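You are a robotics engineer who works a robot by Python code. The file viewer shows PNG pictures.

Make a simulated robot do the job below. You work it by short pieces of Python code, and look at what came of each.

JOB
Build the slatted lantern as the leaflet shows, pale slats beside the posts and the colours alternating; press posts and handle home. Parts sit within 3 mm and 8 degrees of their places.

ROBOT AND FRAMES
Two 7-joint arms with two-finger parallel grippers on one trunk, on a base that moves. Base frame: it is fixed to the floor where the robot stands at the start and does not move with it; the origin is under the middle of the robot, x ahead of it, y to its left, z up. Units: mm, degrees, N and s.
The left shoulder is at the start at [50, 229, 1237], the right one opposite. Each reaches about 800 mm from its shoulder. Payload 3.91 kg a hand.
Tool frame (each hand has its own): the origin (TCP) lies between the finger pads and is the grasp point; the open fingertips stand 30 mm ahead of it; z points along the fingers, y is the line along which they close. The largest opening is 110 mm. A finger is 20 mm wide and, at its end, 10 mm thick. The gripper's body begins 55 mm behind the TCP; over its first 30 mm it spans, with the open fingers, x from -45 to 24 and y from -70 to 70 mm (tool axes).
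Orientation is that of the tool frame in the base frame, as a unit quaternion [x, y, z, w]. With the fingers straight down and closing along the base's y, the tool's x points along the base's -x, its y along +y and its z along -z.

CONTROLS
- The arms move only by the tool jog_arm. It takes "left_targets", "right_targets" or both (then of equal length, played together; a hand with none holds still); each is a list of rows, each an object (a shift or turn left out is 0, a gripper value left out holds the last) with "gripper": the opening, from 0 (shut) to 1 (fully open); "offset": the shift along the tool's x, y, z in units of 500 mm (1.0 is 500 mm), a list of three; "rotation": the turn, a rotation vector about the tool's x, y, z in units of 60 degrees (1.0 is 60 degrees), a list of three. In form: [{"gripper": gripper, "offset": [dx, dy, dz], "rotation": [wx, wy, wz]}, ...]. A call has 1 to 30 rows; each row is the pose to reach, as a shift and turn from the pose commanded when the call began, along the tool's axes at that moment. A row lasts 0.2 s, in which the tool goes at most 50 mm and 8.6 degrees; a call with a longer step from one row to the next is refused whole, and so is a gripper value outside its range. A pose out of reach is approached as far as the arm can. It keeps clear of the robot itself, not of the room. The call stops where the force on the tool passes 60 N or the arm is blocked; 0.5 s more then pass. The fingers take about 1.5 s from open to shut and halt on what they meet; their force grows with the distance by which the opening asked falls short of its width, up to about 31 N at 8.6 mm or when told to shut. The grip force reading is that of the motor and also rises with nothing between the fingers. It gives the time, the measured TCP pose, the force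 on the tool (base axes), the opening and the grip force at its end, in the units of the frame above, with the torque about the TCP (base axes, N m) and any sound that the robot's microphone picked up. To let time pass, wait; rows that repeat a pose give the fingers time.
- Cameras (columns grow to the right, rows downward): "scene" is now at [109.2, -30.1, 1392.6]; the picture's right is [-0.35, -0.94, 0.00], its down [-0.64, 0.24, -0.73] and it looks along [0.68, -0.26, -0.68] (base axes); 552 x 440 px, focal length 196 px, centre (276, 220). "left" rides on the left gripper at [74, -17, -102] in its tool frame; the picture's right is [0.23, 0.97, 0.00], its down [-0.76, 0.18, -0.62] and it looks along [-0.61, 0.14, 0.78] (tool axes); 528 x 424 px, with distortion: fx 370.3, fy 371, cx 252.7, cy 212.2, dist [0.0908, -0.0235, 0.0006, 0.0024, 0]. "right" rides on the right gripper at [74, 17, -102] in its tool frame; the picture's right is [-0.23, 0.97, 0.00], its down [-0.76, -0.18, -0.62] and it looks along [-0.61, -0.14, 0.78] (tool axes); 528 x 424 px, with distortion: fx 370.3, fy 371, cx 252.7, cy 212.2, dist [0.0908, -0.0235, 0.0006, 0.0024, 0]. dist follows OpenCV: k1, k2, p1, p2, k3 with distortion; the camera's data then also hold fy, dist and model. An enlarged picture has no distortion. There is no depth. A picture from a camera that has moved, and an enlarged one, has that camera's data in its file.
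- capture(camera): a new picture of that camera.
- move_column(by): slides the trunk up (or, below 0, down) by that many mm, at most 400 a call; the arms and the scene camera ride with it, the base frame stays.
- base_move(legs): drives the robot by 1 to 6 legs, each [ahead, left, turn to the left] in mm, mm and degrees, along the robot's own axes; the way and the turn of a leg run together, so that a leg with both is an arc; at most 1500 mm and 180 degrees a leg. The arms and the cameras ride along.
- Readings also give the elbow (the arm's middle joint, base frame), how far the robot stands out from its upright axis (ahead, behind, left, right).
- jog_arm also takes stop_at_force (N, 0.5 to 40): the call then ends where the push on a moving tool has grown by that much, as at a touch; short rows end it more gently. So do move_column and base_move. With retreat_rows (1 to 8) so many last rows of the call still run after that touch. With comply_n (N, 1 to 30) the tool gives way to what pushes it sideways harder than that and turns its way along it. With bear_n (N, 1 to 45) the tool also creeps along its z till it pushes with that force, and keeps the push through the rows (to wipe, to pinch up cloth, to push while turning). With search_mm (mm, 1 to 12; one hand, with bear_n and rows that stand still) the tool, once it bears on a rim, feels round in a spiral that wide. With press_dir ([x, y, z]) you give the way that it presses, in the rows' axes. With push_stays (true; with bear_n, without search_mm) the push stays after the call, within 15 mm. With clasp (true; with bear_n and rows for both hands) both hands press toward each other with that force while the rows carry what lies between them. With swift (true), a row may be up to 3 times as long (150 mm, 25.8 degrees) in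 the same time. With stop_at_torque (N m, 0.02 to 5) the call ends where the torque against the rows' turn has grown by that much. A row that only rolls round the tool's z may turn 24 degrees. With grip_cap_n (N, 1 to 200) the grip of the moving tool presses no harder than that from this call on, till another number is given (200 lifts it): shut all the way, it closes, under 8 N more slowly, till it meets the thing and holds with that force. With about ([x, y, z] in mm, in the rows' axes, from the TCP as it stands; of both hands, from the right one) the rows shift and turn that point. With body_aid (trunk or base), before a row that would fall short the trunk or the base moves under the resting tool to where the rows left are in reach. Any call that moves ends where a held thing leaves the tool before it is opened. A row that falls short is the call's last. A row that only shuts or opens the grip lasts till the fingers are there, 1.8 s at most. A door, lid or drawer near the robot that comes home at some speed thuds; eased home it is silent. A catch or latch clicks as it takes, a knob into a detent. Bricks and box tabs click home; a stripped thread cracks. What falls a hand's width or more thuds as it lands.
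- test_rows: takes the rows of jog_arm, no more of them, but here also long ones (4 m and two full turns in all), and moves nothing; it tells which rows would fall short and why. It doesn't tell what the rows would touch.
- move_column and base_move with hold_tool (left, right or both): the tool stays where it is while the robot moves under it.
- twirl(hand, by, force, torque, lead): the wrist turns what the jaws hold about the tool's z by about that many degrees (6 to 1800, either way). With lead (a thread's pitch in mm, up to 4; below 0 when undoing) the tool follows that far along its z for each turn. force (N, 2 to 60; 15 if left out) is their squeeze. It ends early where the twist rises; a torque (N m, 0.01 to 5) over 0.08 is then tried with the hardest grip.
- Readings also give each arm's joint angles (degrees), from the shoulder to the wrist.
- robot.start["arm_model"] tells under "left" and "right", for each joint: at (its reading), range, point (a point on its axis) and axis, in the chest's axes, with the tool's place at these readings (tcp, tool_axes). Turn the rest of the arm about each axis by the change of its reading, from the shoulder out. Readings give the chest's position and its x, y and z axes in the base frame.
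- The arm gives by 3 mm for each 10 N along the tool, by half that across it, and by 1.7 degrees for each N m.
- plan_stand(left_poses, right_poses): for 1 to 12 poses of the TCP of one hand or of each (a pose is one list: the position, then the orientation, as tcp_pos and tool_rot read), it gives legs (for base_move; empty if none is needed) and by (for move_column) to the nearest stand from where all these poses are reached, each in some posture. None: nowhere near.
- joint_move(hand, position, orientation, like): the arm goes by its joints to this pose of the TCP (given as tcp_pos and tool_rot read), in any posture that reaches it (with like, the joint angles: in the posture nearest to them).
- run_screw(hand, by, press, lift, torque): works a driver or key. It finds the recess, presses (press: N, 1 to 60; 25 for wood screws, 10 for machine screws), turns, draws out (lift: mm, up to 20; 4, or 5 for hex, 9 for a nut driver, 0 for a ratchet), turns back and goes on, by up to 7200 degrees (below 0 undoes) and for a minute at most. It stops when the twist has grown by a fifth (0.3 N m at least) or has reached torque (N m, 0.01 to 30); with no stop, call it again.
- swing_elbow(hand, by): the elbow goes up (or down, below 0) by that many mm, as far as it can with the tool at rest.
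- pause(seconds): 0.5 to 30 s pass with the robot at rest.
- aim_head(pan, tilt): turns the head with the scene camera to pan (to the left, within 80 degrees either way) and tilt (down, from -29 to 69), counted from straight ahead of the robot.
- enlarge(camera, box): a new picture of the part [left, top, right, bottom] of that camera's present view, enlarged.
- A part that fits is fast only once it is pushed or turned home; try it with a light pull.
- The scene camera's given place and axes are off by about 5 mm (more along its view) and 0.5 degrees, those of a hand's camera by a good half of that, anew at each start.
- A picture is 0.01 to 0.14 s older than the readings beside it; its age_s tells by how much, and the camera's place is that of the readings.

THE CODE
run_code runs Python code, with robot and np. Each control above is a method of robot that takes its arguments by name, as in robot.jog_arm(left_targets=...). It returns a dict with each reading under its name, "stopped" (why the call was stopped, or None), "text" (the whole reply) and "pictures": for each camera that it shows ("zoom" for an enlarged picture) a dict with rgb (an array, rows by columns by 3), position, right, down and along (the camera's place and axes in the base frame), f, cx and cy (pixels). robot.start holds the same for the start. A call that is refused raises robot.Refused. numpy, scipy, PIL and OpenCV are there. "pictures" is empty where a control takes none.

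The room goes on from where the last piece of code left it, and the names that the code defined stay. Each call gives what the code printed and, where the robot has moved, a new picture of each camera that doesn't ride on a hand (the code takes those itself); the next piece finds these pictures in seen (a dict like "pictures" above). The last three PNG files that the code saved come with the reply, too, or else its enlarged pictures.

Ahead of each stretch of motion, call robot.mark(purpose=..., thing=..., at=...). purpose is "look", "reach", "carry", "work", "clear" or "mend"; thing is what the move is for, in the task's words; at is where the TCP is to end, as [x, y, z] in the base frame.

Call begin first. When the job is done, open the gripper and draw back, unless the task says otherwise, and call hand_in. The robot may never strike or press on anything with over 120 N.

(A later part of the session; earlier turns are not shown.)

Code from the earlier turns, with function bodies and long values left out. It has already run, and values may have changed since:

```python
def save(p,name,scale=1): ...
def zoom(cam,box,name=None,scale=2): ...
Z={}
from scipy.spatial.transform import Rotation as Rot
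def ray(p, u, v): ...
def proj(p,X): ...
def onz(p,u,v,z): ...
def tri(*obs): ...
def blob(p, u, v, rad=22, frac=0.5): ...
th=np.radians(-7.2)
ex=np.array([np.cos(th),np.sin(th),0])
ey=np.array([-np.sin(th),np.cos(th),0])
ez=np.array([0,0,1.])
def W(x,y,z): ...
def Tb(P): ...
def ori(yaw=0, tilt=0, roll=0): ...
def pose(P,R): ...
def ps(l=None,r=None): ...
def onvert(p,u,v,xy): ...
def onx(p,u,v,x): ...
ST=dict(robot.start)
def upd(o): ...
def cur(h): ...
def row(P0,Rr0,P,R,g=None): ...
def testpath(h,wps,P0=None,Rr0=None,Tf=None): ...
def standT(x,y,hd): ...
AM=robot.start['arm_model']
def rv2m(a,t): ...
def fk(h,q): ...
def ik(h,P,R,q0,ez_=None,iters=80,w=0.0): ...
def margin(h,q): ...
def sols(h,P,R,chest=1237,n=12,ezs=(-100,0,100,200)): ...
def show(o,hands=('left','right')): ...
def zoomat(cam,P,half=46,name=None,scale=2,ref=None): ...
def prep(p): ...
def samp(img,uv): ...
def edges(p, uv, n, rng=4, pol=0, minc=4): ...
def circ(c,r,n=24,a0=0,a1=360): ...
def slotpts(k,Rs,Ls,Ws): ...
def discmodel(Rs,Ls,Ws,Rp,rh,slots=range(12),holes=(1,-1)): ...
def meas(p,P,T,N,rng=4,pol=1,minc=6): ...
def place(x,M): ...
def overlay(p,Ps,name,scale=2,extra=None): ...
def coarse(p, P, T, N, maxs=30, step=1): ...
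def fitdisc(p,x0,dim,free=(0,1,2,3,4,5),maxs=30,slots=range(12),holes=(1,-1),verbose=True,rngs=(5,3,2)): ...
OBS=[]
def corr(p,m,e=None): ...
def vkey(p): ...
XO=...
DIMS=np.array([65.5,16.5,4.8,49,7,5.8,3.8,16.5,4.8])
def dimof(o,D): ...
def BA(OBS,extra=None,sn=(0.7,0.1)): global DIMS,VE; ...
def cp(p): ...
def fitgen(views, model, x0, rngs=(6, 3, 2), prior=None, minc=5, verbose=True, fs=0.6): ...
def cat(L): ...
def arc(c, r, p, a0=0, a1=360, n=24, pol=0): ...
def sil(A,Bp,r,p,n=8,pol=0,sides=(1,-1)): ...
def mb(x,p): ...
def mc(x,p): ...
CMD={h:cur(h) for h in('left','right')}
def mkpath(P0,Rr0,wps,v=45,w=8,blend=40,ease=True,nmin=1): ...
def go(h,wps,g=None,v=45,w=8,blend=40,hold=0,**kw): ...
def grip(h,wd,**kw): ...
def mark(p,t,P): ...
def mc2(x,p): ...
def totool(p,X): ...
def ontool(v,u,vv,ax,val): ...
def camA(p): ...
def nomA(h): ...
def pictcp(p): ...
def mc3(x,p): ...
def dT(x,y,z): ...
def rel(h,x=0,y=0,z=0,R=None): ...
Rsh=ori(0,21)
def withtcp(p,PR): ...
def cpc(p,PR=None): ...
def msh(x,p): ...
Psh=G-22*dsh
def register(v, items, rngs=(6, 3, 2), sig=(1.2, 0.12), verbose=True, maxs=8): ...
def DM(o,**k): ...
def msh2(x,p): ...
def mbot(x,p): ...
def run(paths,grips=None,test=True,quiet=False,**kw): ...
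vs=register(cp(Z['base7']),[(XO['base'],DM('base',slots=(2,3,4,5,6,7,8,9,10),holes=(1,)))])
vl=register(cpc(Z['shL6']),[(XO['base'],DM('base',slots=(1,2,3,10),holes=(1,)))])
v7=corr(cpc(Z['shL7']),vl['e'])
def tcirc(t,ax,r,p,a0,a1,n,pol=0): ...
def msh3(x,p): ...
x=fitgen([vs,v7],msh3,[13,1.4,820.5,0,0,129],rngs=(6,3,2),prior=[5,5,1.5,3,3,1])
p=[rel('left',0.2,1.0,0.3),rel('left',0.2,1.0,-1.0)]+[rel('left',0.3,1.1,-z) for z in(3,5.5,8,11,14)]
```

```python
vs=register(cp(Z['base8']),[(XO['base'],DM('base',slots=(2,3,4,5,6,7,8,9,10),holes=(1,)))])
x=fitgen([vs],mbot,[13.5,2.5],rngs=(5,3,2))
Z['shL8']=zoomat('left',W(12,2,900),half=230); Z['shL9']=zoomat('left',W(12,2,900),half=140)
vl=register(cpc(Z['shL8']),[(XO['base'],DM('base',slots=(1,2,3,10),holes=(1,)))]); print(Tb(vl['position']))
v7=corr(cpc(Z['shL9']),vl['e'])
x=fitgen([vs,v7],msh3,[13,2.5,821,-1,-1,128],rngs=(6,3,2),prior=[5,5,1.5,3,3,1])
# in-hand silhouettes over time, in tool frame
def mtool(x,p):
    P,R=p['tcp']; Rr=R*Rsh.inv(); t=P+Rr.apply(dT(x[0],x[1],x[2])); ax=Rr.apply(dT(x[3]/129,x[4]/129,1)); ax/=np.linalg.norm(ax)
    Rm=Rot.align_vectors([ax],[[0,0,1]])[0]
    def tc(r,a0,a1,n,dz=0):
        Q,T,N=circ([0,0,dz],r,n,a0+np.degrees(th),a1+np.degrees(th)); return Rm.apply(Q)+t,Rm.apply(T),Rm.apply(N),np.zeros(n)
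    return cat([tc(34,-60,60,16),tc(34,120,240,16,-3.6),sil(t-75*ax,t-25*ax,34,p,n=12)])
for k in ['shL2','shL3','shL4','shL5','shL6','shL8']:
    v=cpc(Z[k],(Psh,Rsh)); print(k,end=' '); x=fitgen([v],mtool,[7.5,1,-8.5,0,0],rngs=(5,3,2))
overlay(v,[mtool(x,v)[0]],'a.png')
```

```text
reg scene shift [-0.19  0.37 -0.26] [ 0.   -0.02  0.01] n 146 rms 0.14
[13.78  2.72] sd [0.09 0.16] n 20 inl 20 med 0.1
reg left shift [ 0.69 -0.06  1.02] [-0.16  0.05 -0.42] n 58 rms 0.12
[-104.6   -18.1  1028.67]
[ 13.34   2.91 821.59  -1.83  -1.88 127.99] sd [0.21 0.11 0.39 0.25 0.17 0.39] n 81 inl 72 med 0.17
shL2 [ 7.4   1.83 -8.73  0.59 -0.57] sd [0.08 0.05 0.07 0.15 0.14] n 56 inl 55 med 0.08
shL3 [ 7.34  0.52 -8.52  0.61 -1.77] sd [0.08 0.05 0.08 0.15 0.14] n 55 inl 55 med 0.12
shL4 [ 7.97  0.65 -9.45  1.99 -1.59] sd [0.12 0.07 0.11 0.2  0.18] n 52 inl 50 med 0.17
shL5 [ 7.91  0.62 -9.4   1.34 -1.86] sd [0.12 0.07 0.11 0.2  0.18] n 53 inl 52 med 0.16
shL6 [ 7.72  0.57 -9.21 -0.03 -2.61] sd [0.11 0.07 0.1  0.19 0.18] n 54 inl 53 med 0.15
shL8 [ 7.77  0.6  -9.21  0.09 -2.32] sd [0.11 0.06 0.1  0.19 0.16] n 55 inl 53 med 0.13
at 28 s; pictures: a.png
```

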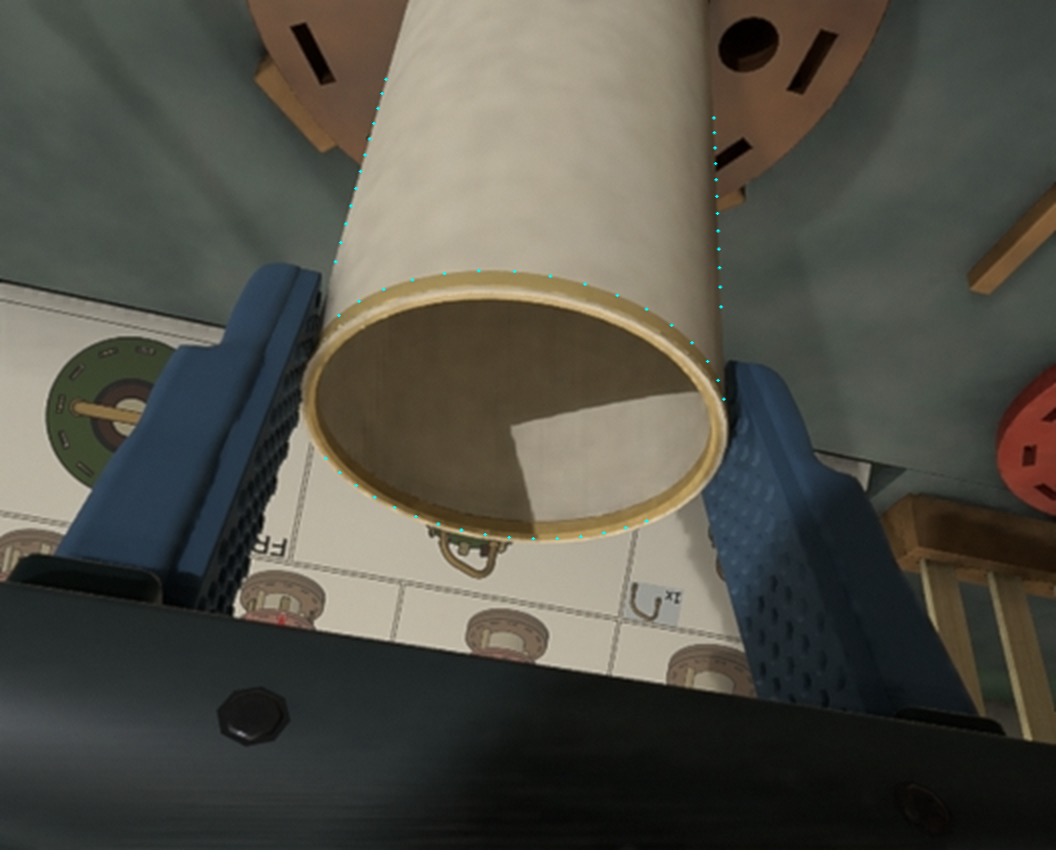

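```python
p=[rel('left',-0.5,-0.2,1.8),rel('left',-1.8,-0.6,2.0),rel('left',-1.8,-0.6,1.0)]+[rel('left',-1.8,-0.6,-z) for z in(1,3,5.5,8,11,14)]
o=run({'left':p},stop_at_force=3.5)
Z['base9']=zoomat('scene',W(12,2,850),name='b.png')
```

```text
t=30.0 stopped=stopped in row 6 (left hand): the force on the tool changed by as much as was asked; the commanded pose now lies on the row's line, as far along as the tool got
 left: T[  1.15   0.45 957.7 ] F[ 0.  -0.3  0. ] Tq[ 0.03 -0.03  0.  ] w=67.9 g=11.4 q=[ 100.   20. -121.  116. -116.   68.  -66.] el=[ -22.  263. 1281.]
at 30 s; pictures: scene, b.png
```

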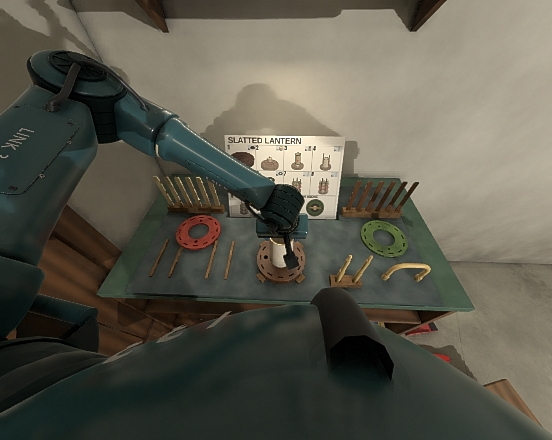

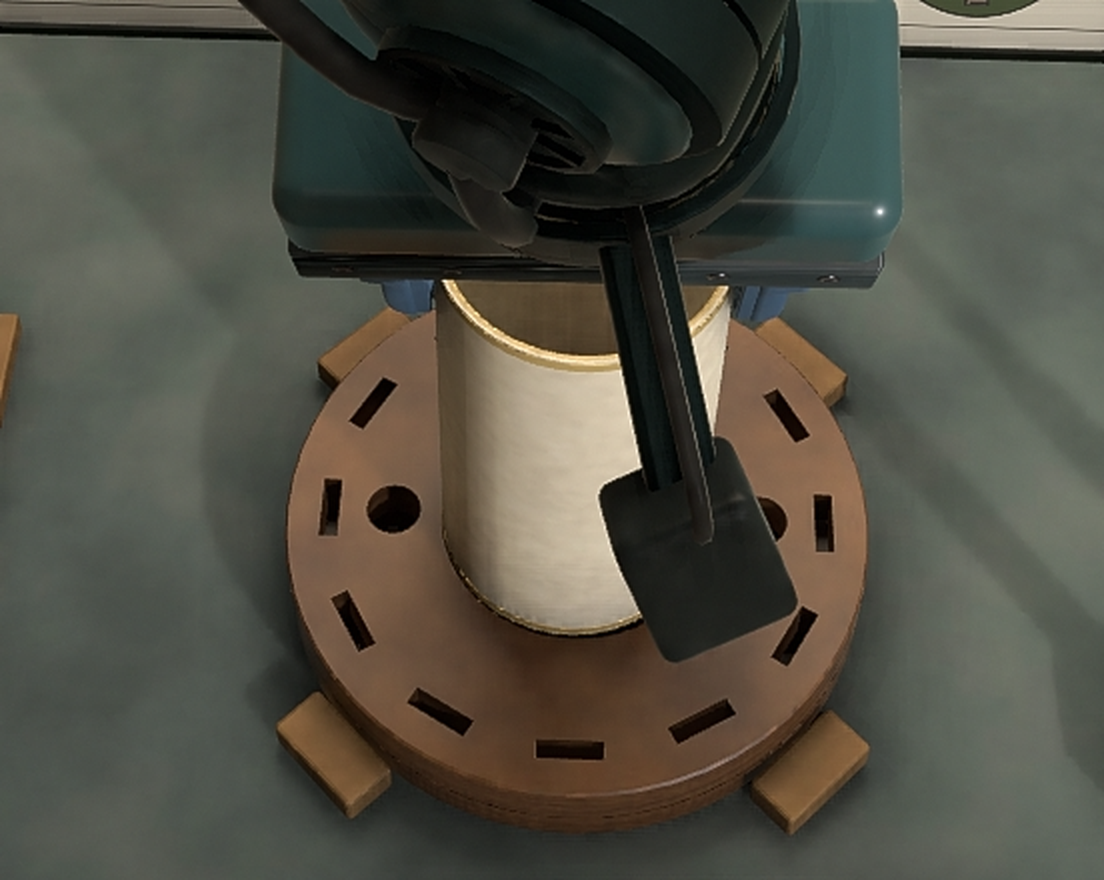

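```python
vs=register(cp(Z['base9']),[(XO['base'],DM('base',slots=(2,3,4,5,6,7,8,9,10),holes=(1,)))])
x=fitgen([vs],mbot,[11.8,2.6],rngs=(3,2,2))
cx_,cy_=XO['base'][0]-x[0]-0.2,XO['base'][1]-x[1]-0.2; print(cx_,cy_)
pts=[(cx_*0.5,cy_*0.7),(cx_,cy_),(cx_,cy_-0.5)]+[(cx_+1.1*np.cos(a),cy_+1.1*np.sin(a)) for a in np.radians(np.arange(-100,-420,-40))]+[(cx_,cy_)]*3
p=[rel('left',a,b,0) for a,b in pts]
pd=[float(t) for t in CMD['left'][1].inv().apply([0,0,-1])]
mark('work','shade',CMD['left'][0]+dT(cx_,cy_,-9))
o=run({'left':p},bear_n=2,press_dir=pd,grip_cap_n=18)
Z['base10']=zoomat('scene',W(12,2,850),name='b.png')
```

```text
reg scene shift [-0.31  0.37 -0.31] [ 0.01 -0.02  0.01] n 146 rms 0.14
[11.63  2.4 ] sd [0.1  0.15] n 20 inl 19 med 0.17
0.8228956633546247 -0.8397171154642105
t=33.2 stopped=None
 left: T[  2.62   0.03 951.3 ] F[-0.4 -0.6 -0.2] Tq[ 0.01  0.   -0.01] w=67.7 g=18.2 q=[ 100.   20. -122.  116. -116.   68.  -66.] el=[ -24.  258. 1275.]
 left_mean force: [-0.04, -0.06, 0.31]
 right_mean force: [-0.01, 0.07, 0.34]
at 33 s; pictures: scene, b.png
```

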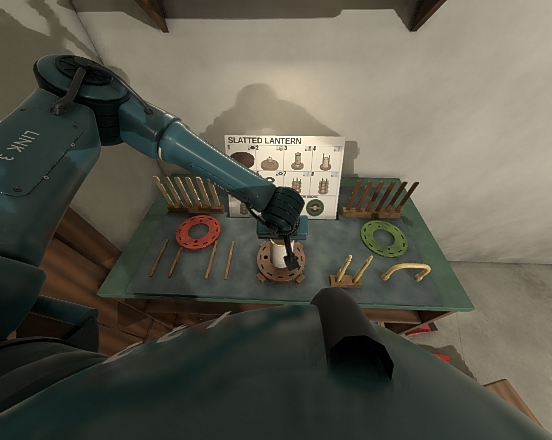

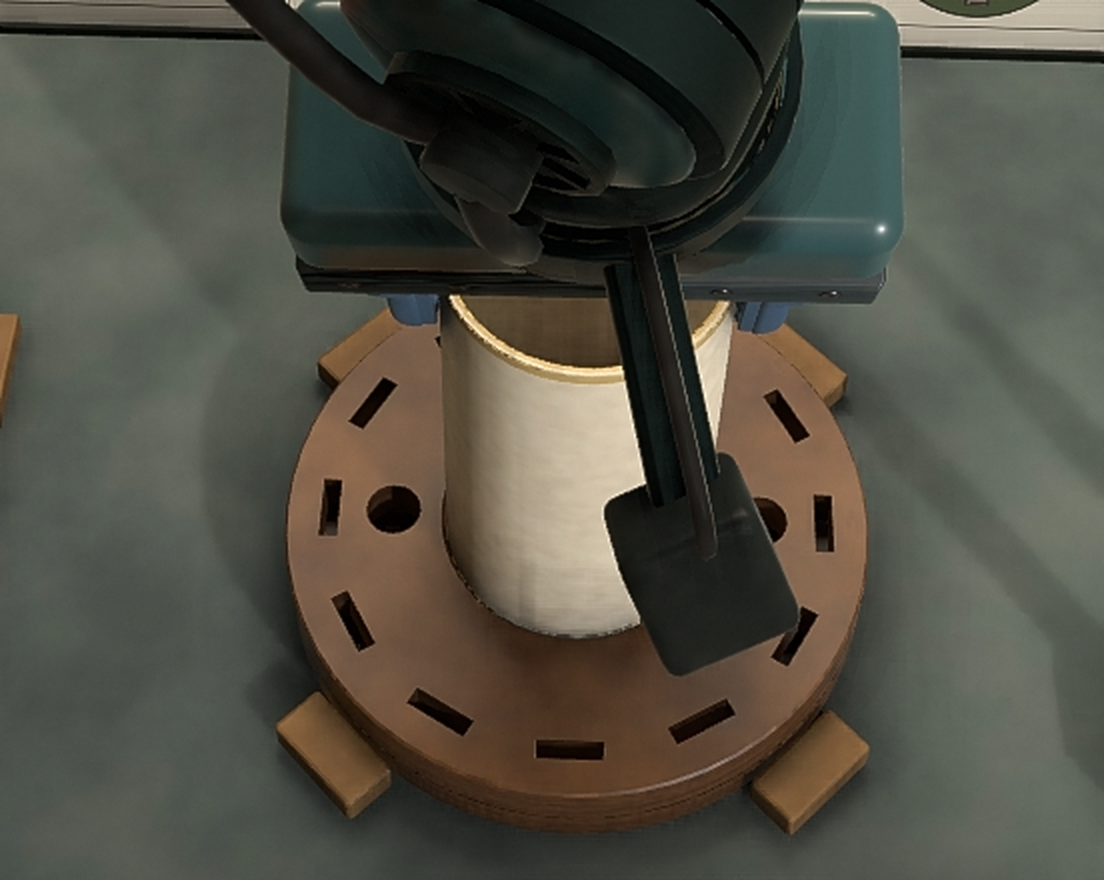

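```python
mark('carry','shade',CMD['left'][0]+dT(1,1,-4))
p=[rel('left',0.5,0.4,-1.5),rel('left',1,0.8,-3.5),rel('left',1.2,1,-5.5),rel('left',1.2,1,-7.5),rel('left',1.2,1,-9.5)]
o=run({'left':p},stop_at_force=4)
Z['base11']=zoomat('scene',W(12,2,850),name='b.png')
Z['shL10']=zoomat('left',W(12,2,900),half=230)
vl=register(cpc(Z['shL10']),[(XO['base'],DM('base',slots=(1,2,3,10),holes=(1,)))]); print(Tb(vl['position']))
Z['posts']=zoomat('scene',W(-54,-195,890),name='a.png')
```

```text
t=34.4 stopped=stopped in row 3 (left hand): the force on the tool changed by as much as was asked; the commanded pose now lies on the row's line, as far along as the tool got
 left: T[  3.88   0.39 950.2 ] F[-0.4  0.2  0.3] Tq[0.02 0.   0.  ] w=67.7 g=17.4 q=[  99.   20. -122.  116. -117.   68.  -66.] el=[ -22.  259. 1278.]
reg left shift [0.68 0.61 1.74] [-0.05  0.07 -0.42] n 57 rms 0.13
[-105.07  -18.47 1021.65]
at 34 s; pictures: scene, b.png, a.png
```

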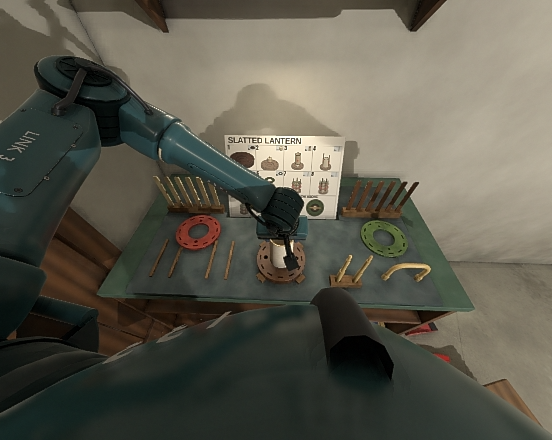

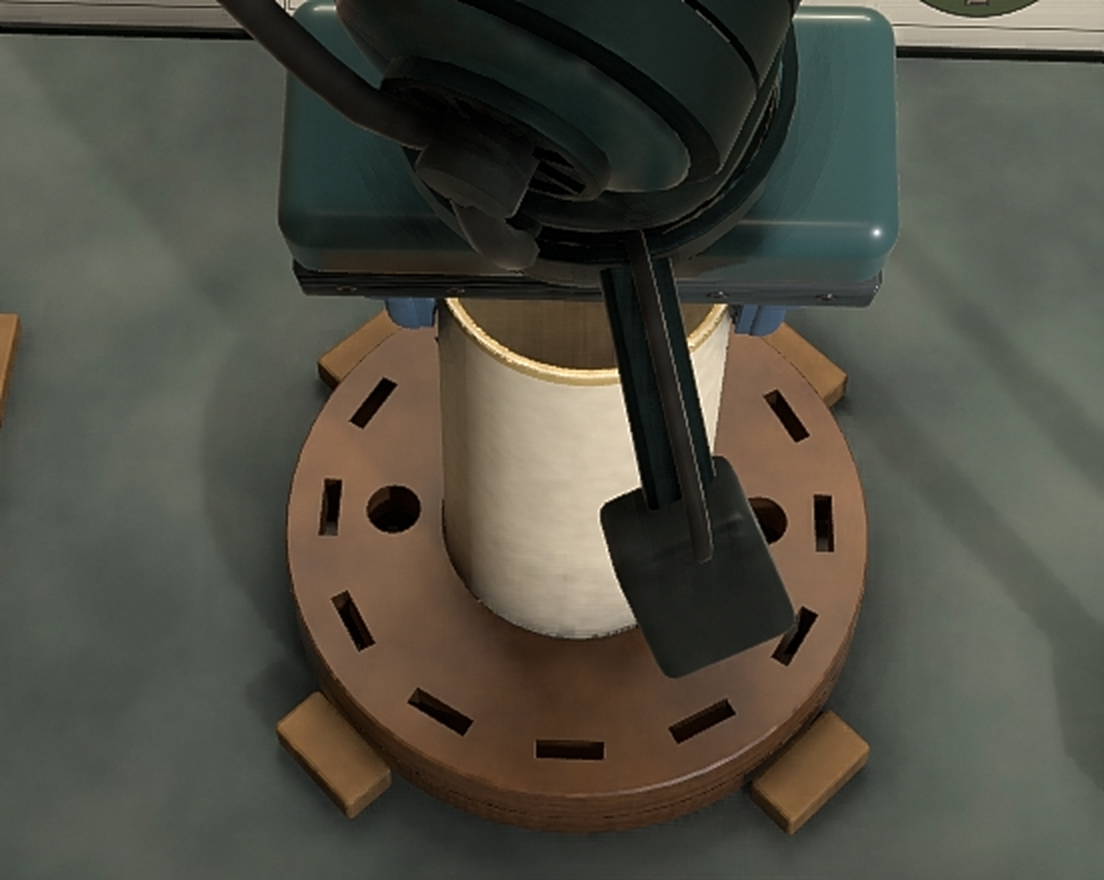

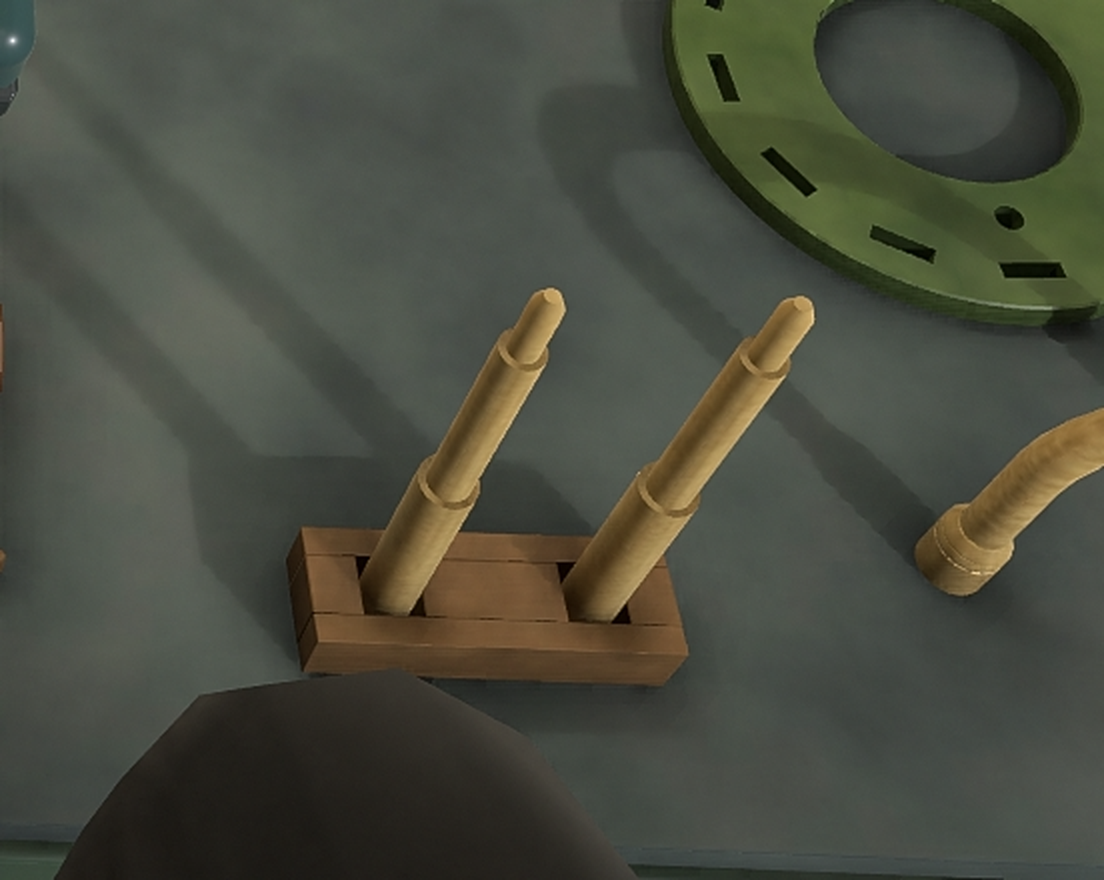

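```python
OBS.append(('shL10','base',vl['m']))
pv=[cp(Z['rt']),cp(Z['green2']),cp(Z['posts'])]
vs=register(cp(Z['base11']),[(XO['base'],DM('base',slots=(2,3,4,5,6,7,8,9,10),holes=(1,)))]); pv[2]=corr(pv[2],vs['e'])
def mpost(x,p):
    # x: bx,by (at z=798), tilt x,y per 160, z1,z2,z3,r1,r2,r3
    b=W(x[0],x[1],798); ax=dT(x[2]/160,x[3]/160,1); ax/=np.linalg.norm(ax); A=lambda s:b+s*ax
    return cat([sil(A(30),A(x[4]-4),x[7],p,pol=-1),sil(A(x[4]+14),A(x[5]-4),x[8],p,pol=-1),sil(A(x[5]+10),A(x[6]-7),x[9],p,n=4,pol=-1),
                arc(A(x[4]),x[7],p,-60,60,8),arc(A(x[5]),x[8],p,-60,60,8),arc(A(x[6]),1.9,p,130,230,5,-1)])
XP=[]
for (a,b,c,d) in [((365,318),(549,297),(286,530),(449,482)),((524,291),(796,305),(436,501),(668,490))]:
    t=Tb(tri((pv[0],a[0]/2,a[1]/2),(pv[2],b[0]/2,b[1]/2))[0]); s=Tb(tri((pv[0],c[0]/2,c[1]/2),(pv[2],d[0]/2,d[1]/2))[0]); print(t,s)
    x=fitgen(pv,mpost,[s[0],s[1],t[0]-s[0],t[1]-s[1],74,136,160,6.9,5,3.2],rngs=(6,3,2)); XP.append(x)
overlay(pv[2],[mpost(x,pv[2])[0] for x in XP],'a.png'); overlay(pv[1],[mpost(x,pv[1])[0] for x in XP],'b.png')
def chest():
    return np.array(ST['chest position']),Rot.from_matrix(np.array(ST['chest axes']).T)
def toChest(P,R): c,Rc=chest(); return Rc.inv().apply(P-c),Rc.inv()*R
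def frame(z,y):
    z=np.array(z,float);z/=np.linalg.norm(z); y=np.array(y,float); y-=z*(y@z); y/=np.linalg.norm(y); return Rot.from_matrix(np.array([np.cross(y,z),y,z]).T)
Rpin=frame(dT(1,1,0),ez)
seq=[('post1',W(-54,-168,1000),ori(-90)),('holeL',W(12,51,960),ori(-90)),('holeR',W(12,-47,940),ori(-90)),('pin hi',W(-45,-55,980),Rpin),('pin lo',W(-45,-55,881),Rpin),('green',W(57,-363,830),ori(-88)),('green lant',W(12,-55,970),ori(0))]
for q0 in ([90,40,-115,100,-90,60,-30],[90,40,-115,100,90,-60,150]):
    q=np.array(q0,float)
    for n,P,R in seq:
        q,e,el=ik('right',*toChest(P,R),q,ez_=(0 if not n.startswith('pin') and n!='green' else -90),iters=300); print(n,np.round(q),round(e,4),np.round(el))
    print()
```

```text
reg scene shift [-0.36  0.38 -0.38] [ 0.02 -0.02  0.01] n 145 rms 0.16
[ -53.62 -167.32  957.36] [ -51.88 -169.33  870.08]
[ -53.09 -168.09   -0.22    0.21   75.87  137.88  159.65    7.07    5.28    3.59] sd [0.46 0.35 0.57 0.43 0.35 0.24 0.27 0.05 0.04 0.05] n 157 inl 150 med 0.13
[ -54.62 -216.26  958.28] [ -53.9  -218.16  873.05]
[ -53.3  -218.17   -0.62    0.58   75.99  138.31  160.09    7.05    5.26    3.57] sd [0.41 0.36 0.53 0.46 0.36 0.27 0.29 0.04 0.04 0.05] n 173 inl 164 med 0.11
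post1 [  91.   36. -100.  115.  -94.   81.  -20.] 0.0 [ 313. -394.   -0.]
holeL [  91.   -9. -108.   74.  -83.   73.  -18.] 0.0 [ 353. -161.   -0.]
holeR [  91.    7. -111.   87.  -88.   69.  -20.] 0.0 [ 360. -248.   -0.]
pin hi [  70.   45. -127.  144. -164.   60.   16.] 1.5206 [ 261. -438.  -90.]
pin lo [  73.   36. -145.  142. -164.   73.   22.] 1.7699 [ 291. -403.  -90.]
green [ 70.  39. -98.  68. -98.  65. -70.] 0.0001 [ 288. -408.  -90.]
green lant [  91.   10. -105.   90.  -89.   75. -110.] 0.0 [ 359. -265.   -0.]

post1 [  91.   36. -100.  115.   86.  -81.  160.] 0.0 [ 313. -395.   -0.]
holeL [  91.   -9. -108.   74.   96.  -73.  162.] 0.0 [ 353. -161.   -0.]
holeR [  91.    7. -111.   87.   92.  -69.  160.] 0.0 [ 360. -248.   -0.]
pin hi [  73.   36. -128.  119.  -68.  -53.  172.] 0.8472 [ 295. -397.  -90.]
pin lo [  76.   10. -147.  103.  -59.  -81.  172.] 1.0824 [ 344. -275.  -89.]
green [ 70.  39. -98.  68.  82. -65. 110.] 0.0 [ 288. -408.  -90.]
green lant [  91.   10. -105.   90.   91.  -75.   70.] 0.0 [ 359. -265.   -0.]
at 34 s; pictures: a.png, b.png
```

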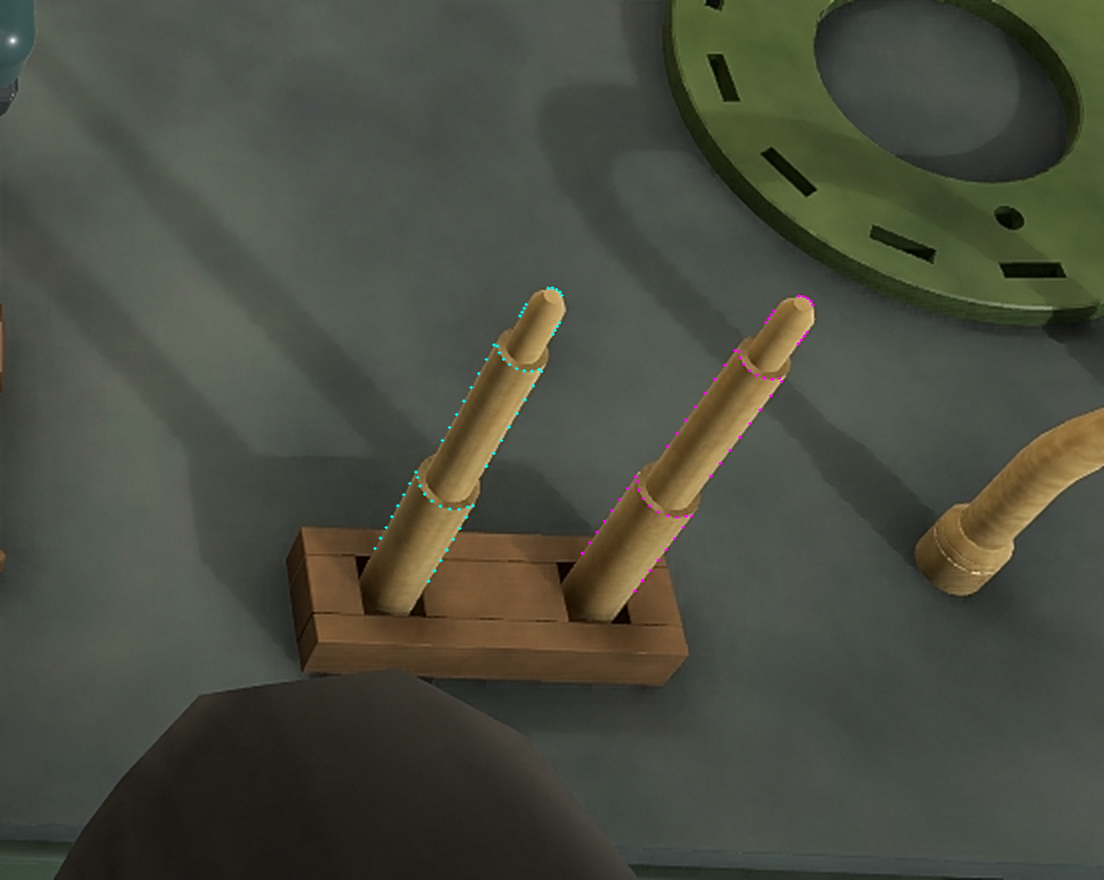

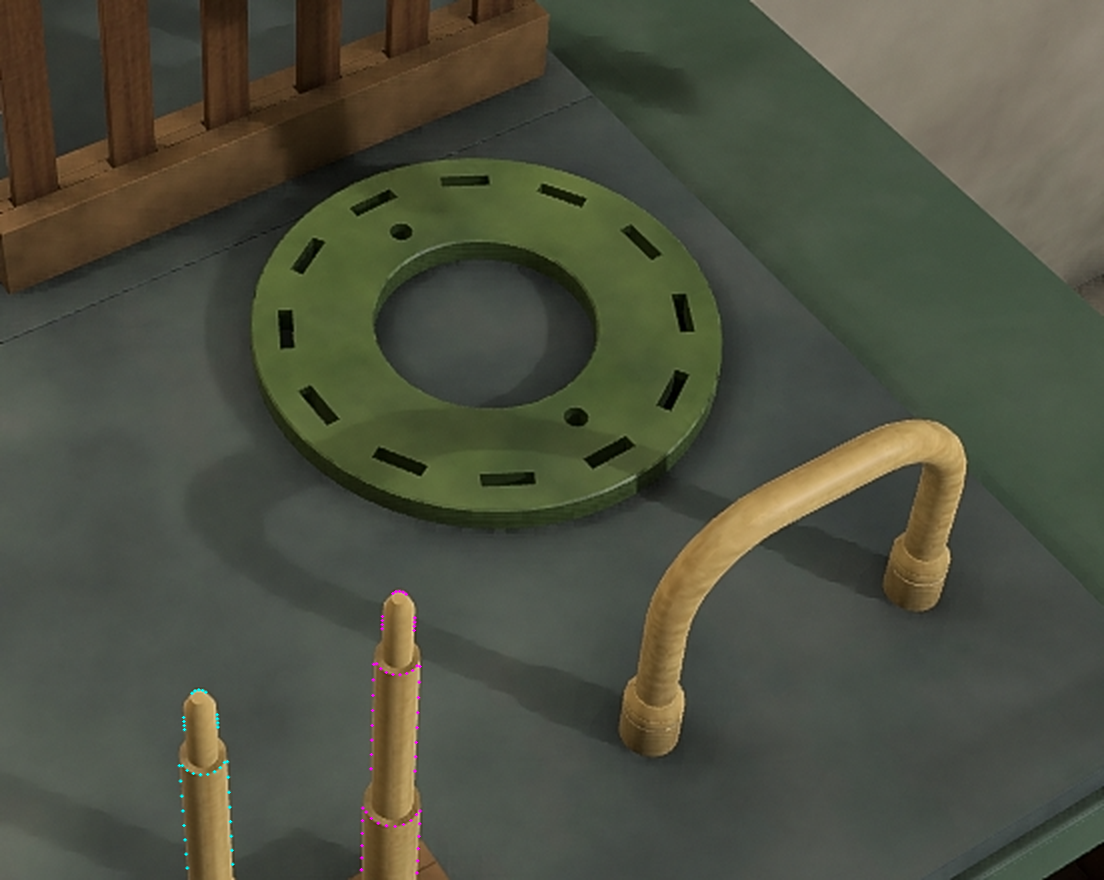

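```python
def solsC(h,P,R,ezs,n=14):
    rng=np.random.default_rng(0); rg=np.array(AM[h]['range']); Pc,Rc=toChest(P,R)
    for ez_ in ezs:
        found=[]
        for k in range(n):
            q0=np.array([rng.uniform(20,110),rng.uniform(0,60),rng.uniform(-130,-20),rng.uniform(70,130),rng.uniform(-150,150),rng.uniform(-90,90),rng.uniform(-150,150)])
            q,e,el=ik(h,Pc,Rc,q0,ez_,iters=50)
            if e<1e-3 and not any(np.abs(q-f).max()<3 for f in found):
                found.append(q); print('   ez',ez_,np.round(q),'elbow',np.round(el),'m',round(margin(h,q)))
Bc=W(12.65,1.76,0)
for az in (45,75):
    d=dT(np.cos(np.radians(az)),np.sin(np.radians(az)),0)
    for sg in(1,-1):
        print('az',az,'y up' if sg>0 else 'y down'); solsC('right',Bc-85*d+ez*930,frame(d,sg*ez),(-260,-180,-100,-20),n=8)
```

```text
az 45 y up
   ez -260 [  6.  35. -55. 110.  37.   6.  78.] elbow [  91. -394. -260.] m 34
   ez -260 [   6.   35.  -55.  110. -143.   -6. -102.] elbow [  91. -394. -260.] m 21
   ez -180 [  43.   42. -101.  110.  -86.  -35. -139.] elbow [ 215. -421. -180.] m 33
   ez -180 [  43.   42. -101.  110.   94.   35.   41.] elbow [ 215. -421. -180.] m 34
   ez -100 [  72.   29. -137.  110.  -72.  -62. -132.] elbow [ 311. -365. -100.] m 10
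   ez -100 [  72.   28. -137.  110.  108.   62.   48.] elbow [ 311. -365. -100.] m 10
az 45 y down
   ez -260 [   6.   35.  -55.  110.   37.    6. -102.] elbow [  91. -394. -260.] m 34
   ez -260 [   6.   35.  -55.  110. -143.   -6.   78.] elbow [  91. -394. -260.] m 21
   ez -180 [  43.   42. -101.  110.  -86.  -35.   41.] elbow [ 215. -421. -180.] m 34
   ez -180 [  43.   42. -101.  110.   94.   35. -139.] elbow [ 215. -421. -180.] m 33
   ez -100 [  72.   28. -137.  110.  -72.  -62.   48.] elbow [ 311. -365. -100.] m 10
   ez -100 [  72.   28. -137.  110.  108.   62. -132.] elbow [ 311. -365. -100.] m 10
az 75 y up
   ez -180 [ 44.  40. -83.  89.  -3.  38. 140.] elbow [ 225. -412. -180.] m 32
   ez -100 [  70.   35. -122.   89.   43.   45.  109.] elbow [ 294. -393. -100.] m 25
az 75 y down
   ez -260 [ 18.  29. -43.  89. -51.  49.  -8.] elbow [ 150. -366. -260.] m 52
   ez -180 [ 44.  40. -83.  89.  -3.  38. -40.] elbow [ 225. -412. -180.] m 55
   ez -100 [  70.   35. -122.   89.   43.   46.  -71.] elbow [ 294. -393. -100.] m 25
   ez -100 [  70.   35. -122.   89. -137.  -46.  109.] elbow [ 294. -393. -100.] m 25
at 34 s; pictures: none, as the robot has not moved
```

```python
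def discR(x): return Rot.from_rotvec(np.radians(x[4]*ex+x[5]*ey))*Rot.from_euler('z',np.degrees(th)+x[3],degrees=True)
xr=XO['red']; Rr=discR(xr); rad=Rr.apply([0,-1,0]); nrm=Rr.apply([0,0,1]); print(rad@ex,rad@ey,rad[2])
Rg=frame(-nrm,rad); Pg=W(*xr[:3])+56.7*rad+nrm*(30-7)
print(Tb(Pg),(Rg*ori(96.5).inv()).as_rotvec(degrees=True))
mark('clear','shade',CMD['left'][0]+dT(0,0,50))
o=grip('left',80,quiet=True)
mark('reach','red ring',Pg)
P0=CMD['left'][0]
p=mkpath(*CMD['left'],[(P0+dT(-5,0,55),Rsh,28),(W(30,130,1005),ori(35,10)),(Pg+nrm*75,Rg)],blend=35)
o=run({'left':p},{'left':[80,80,80,66]})
Z['Lr2']=zoomat('left',W(*xr[:3]),half=200,name='a.png')
Z['base12']=zoomat('scene',W(12,2,870),name='b.png')
Ph=W(-53.3,-168,1030); qt,e,el=ik('right',*toChest(Ph,ori(-90)),[100,35,-108,115,-90,80,-20],ez_=50,iters=200); print(qt,e)
q0=np.array(ST['right_joint angles']); c,Rc=chest()
for s in np.linspace(0,1,9):
    p_,Rm,pts,_=fk('right',q0+s*(qt-q0)); print(np.round(Tb(c+Rc.apply(p_))),np.round(Tb(c+Rc.apply(pts[3]))),np.round(Rm[:,2],2))
```

```text
-0.9929269747402629 -0.1145031446144517 0.031385549326900866
[ 64.32 296.15 835.16] [3.07 1.76 0.03]
 err left [1.43 1.15 1.48] [ 0.1  -0.08 -0.06]
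t=38.6 stopped=None
 left: T[ 68.54 293.61 911.5 ] F[ 0.4 -0.4 -1. ] Tq[0.   0.   0.01] w=65.9 g=0.0 q=[  94.   63. -121.   98.  -93.   66.  -38.] el=[-127.  458. 1241.]
[ 102.1    34.5  -107.32  115.63  -85.34   76.41  -20.73] 7.5316442207177985e-06
[-210. -653. 1053.] [-357. -470. 1432.] [ 0.  0. -1.]
[-255. -623. 1006.] [-425. -501. 1392.] [ 0.02  0.2  -0.98]
[-255. -560.  952.] [-461. -523. 1331.] [ 0.02  0.41 -0.91]
[-220. -478.  916.] [-461. -537. 1263.] [-0.03  0.57 -0.82]
[-171. -389.  909.] [-424. -540. 1208.] [-0.13  0.65 -0.75]
[-127. -305.  926.] [-361. -533. 1178.] [-0.24  0.62 -0.75]
[ -95. -238.  958.] [-288. -514. 1184.] [-0.3   0.48 -0.83]
[ -73. -192.  993.] [-220. -481. 1223.] [-0.22  0.26 -0.94]
[ -53. -168. 1030.] [-175. -434. 1289.] [ 0. -0. -1.]
at 39 s; pictures: scene, a.png, b.png
```

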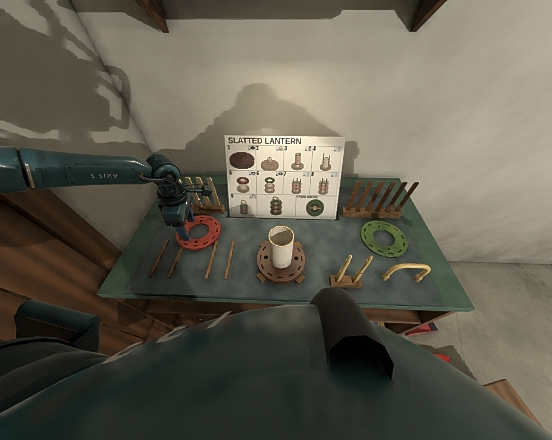

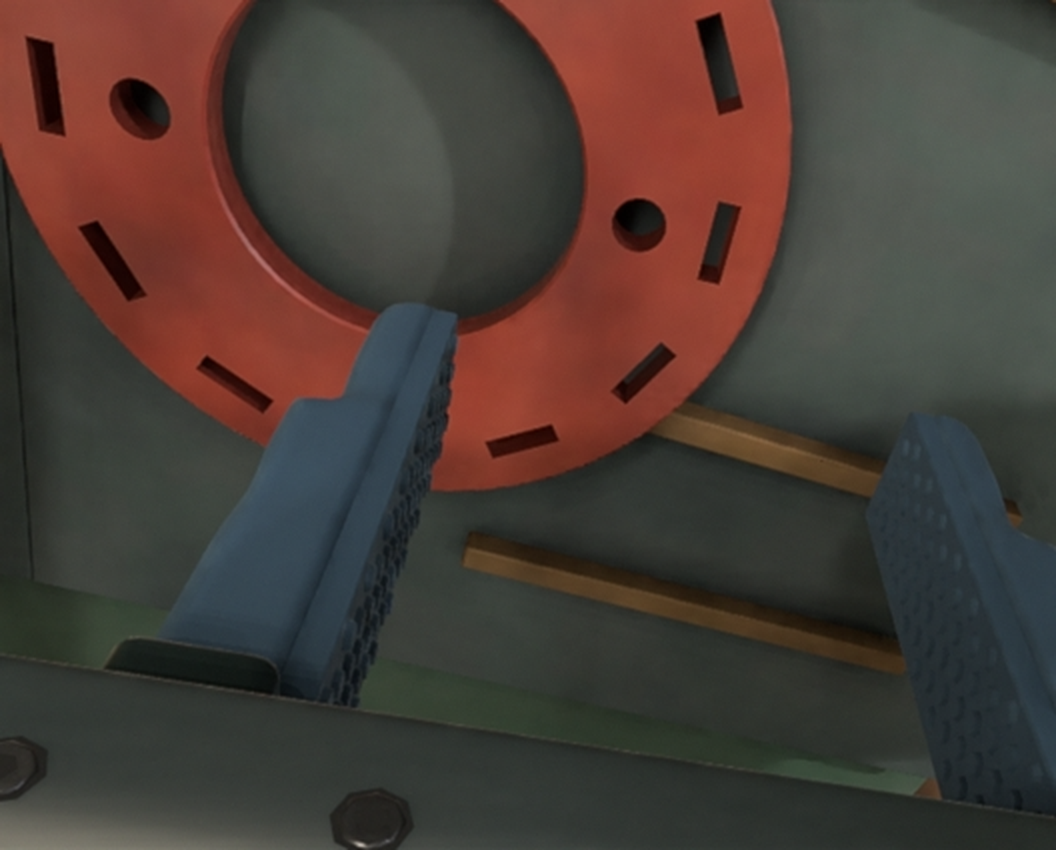

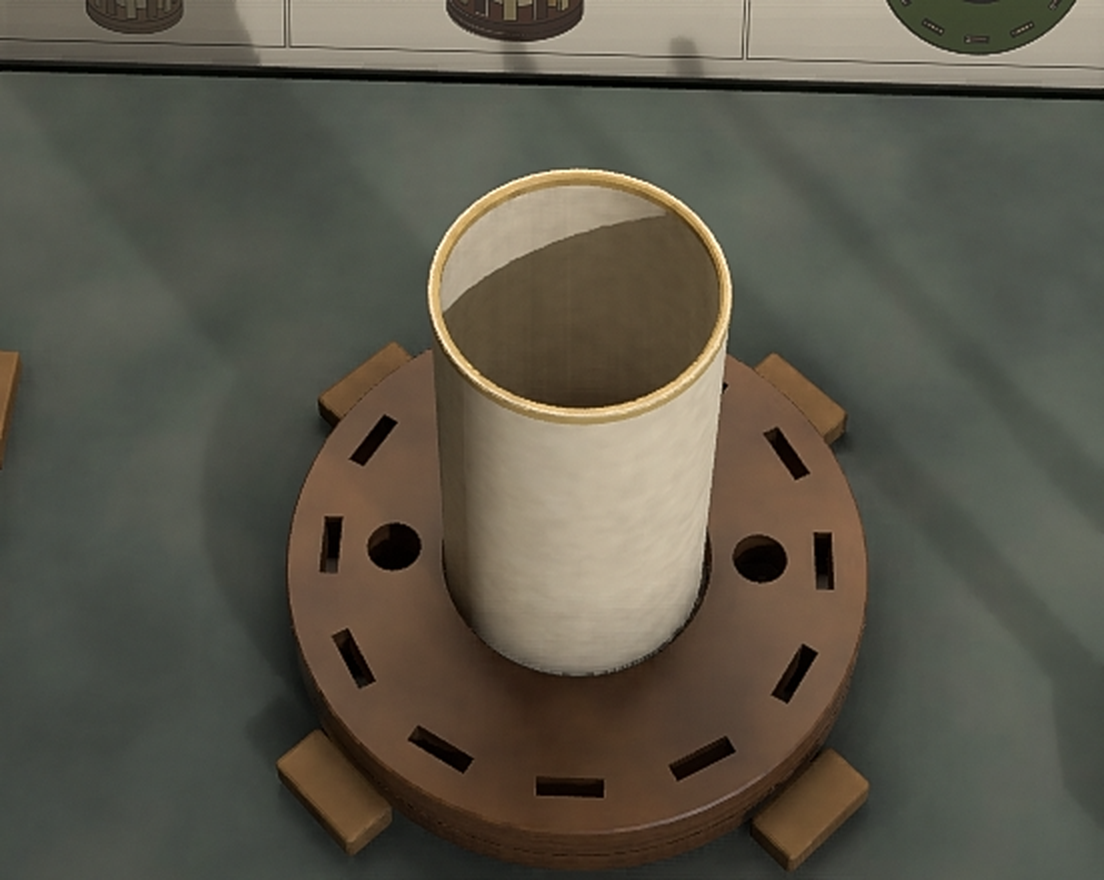

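```python
v=cp(Z['Lr2']); x,m=fitdisc(v,XO['red'],dimof('red',DIMS),maxs=12); OBS.append(('Lr2','red',m))
Ph=W(-70,-215,1120); qt,e,el=ik('right',*toChest(Ph,ori(-90)),[100,35,-108,115,-90,80,-20],ez_=120,iters=200); print(qt,e)
for s in np.linspace(0,1,9):
    p_,Rm,pts,_=fk('right',q0+s*(qt-q0)); print(np.round(Tb(c+Rc.apply(p_))),np.round(Tb(c+Rc.apply(pts[3]))),np.round(Rm[:,2],2))
```

```text
[120.01 303.02 810.92 -83.57   2.91   1.99] n 138 / 208 rms 0.11
[ 121.85   42.84 -112.72  119.09  -69.78   79.3   -30.09] 1.2361965458331961e-05
[-210. -653. 1053.] [-357. -470. 1432.] [ 0.  0. -1.]
[-248. -622. 1020.] [-431. -497. 1398.] [ 0.06  0.21 -0.98]
[-239. -560.  979.] [-472. -518. 1340.] [ 0.1   0.43 -0.9 ]
[-197. -480.  959.] [-473. -533. 1276.] [ 0.07  0.62 -0.78]
[-147. -395.  968.] [-437. -541. 1227.] [-0.03  0.72 -0.7 ]
[-108. -317. 1000.] [-377. -540. 1209.] [-0.16  0.7  -0.7 ]
[ -86. -257. 1040.] [-311. -527. 1228.] [-0.24  0.55 -0.8 ]
[ -77. -222. 1080.] [-258. -502. 1282.] [-0.2   0.31 -0.93]
[ -70. -215. 1120.] [-235. -462. 1359.] [ 0. -0. -1.]
at 39 s; pictures: none, as the robot has not moved
```

```python
mark('reach','first post',W(-53.3,-168,930))
o=upd(robot.joint_move(hand='right',position=[float(t) for t in Ph],orientation=[float(t) for t in ori(-90).as_quat()],like=[float(t) for t in qt])); show(o,('right',))
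print([l for l in o['text'].split('\n') if not l.startswith(('left_','right_'))])
CMD['right']=(Ph,ori(-90))
if not o['stopped'] and np.linalg.norm(cur('right')[0]-Ph)<5:
    o=go('right',[(W(-53.3,-168,1030),ori(-90)),(W(-53.3,-168,1000),ori(-90),30)],g=34,blend=30)
    R_=robot.capture(camera='right')['pictures']['right']; save(R_,'R.png',1.5)
    Z['Rp1']=zoomat('right',W(-53,-185,915),half=140,name='a.png')
```

```text
t=43.8 stopped=None
 right: T[ -69.52 -215.61 1121.  ] F[0.1 0.6 0. ] Tq[-0.06 -0.02  0.04] w=110.0 g=0.1 q=[ 119.   44. -110.  119.  -71.   82.  -30.] el=[-234. -463. 1347.]
['time: 43.8', 'trunk travel left (down, up): [-458.0, 45.0]', 'robot x, y, heading: [152.8, -255.4, -16.8]', 'stands out: [493.0, 295.0, 566.0, 497.0]', 'chest position: [149.8, -257.4, 1238.0]', 'chest axes: [[0.9563, -0.2923, 0.0001], [0.2923, 0.9563, 0.0001], [-0.0001, 0.0, 1.0]]', 'head pan, tilt: [11.9, 49.9]']
 err right [ 0.1 -0.5 -0.6] [-0.17 -0.15  0.14]
t=45.1 stopped=None
 right: T[ -53.2 -168.5  999.4] F[-0.6 -0.7  0.3] Tq[-0.02  0.01  0.03] w=34.5 g=0.0 q=[ 105.   32. -117.  115.  -86.   68.  -20.] el=[-166. -424. 1301.]
at 45 s; pictures: scene, R.png, a.png
```

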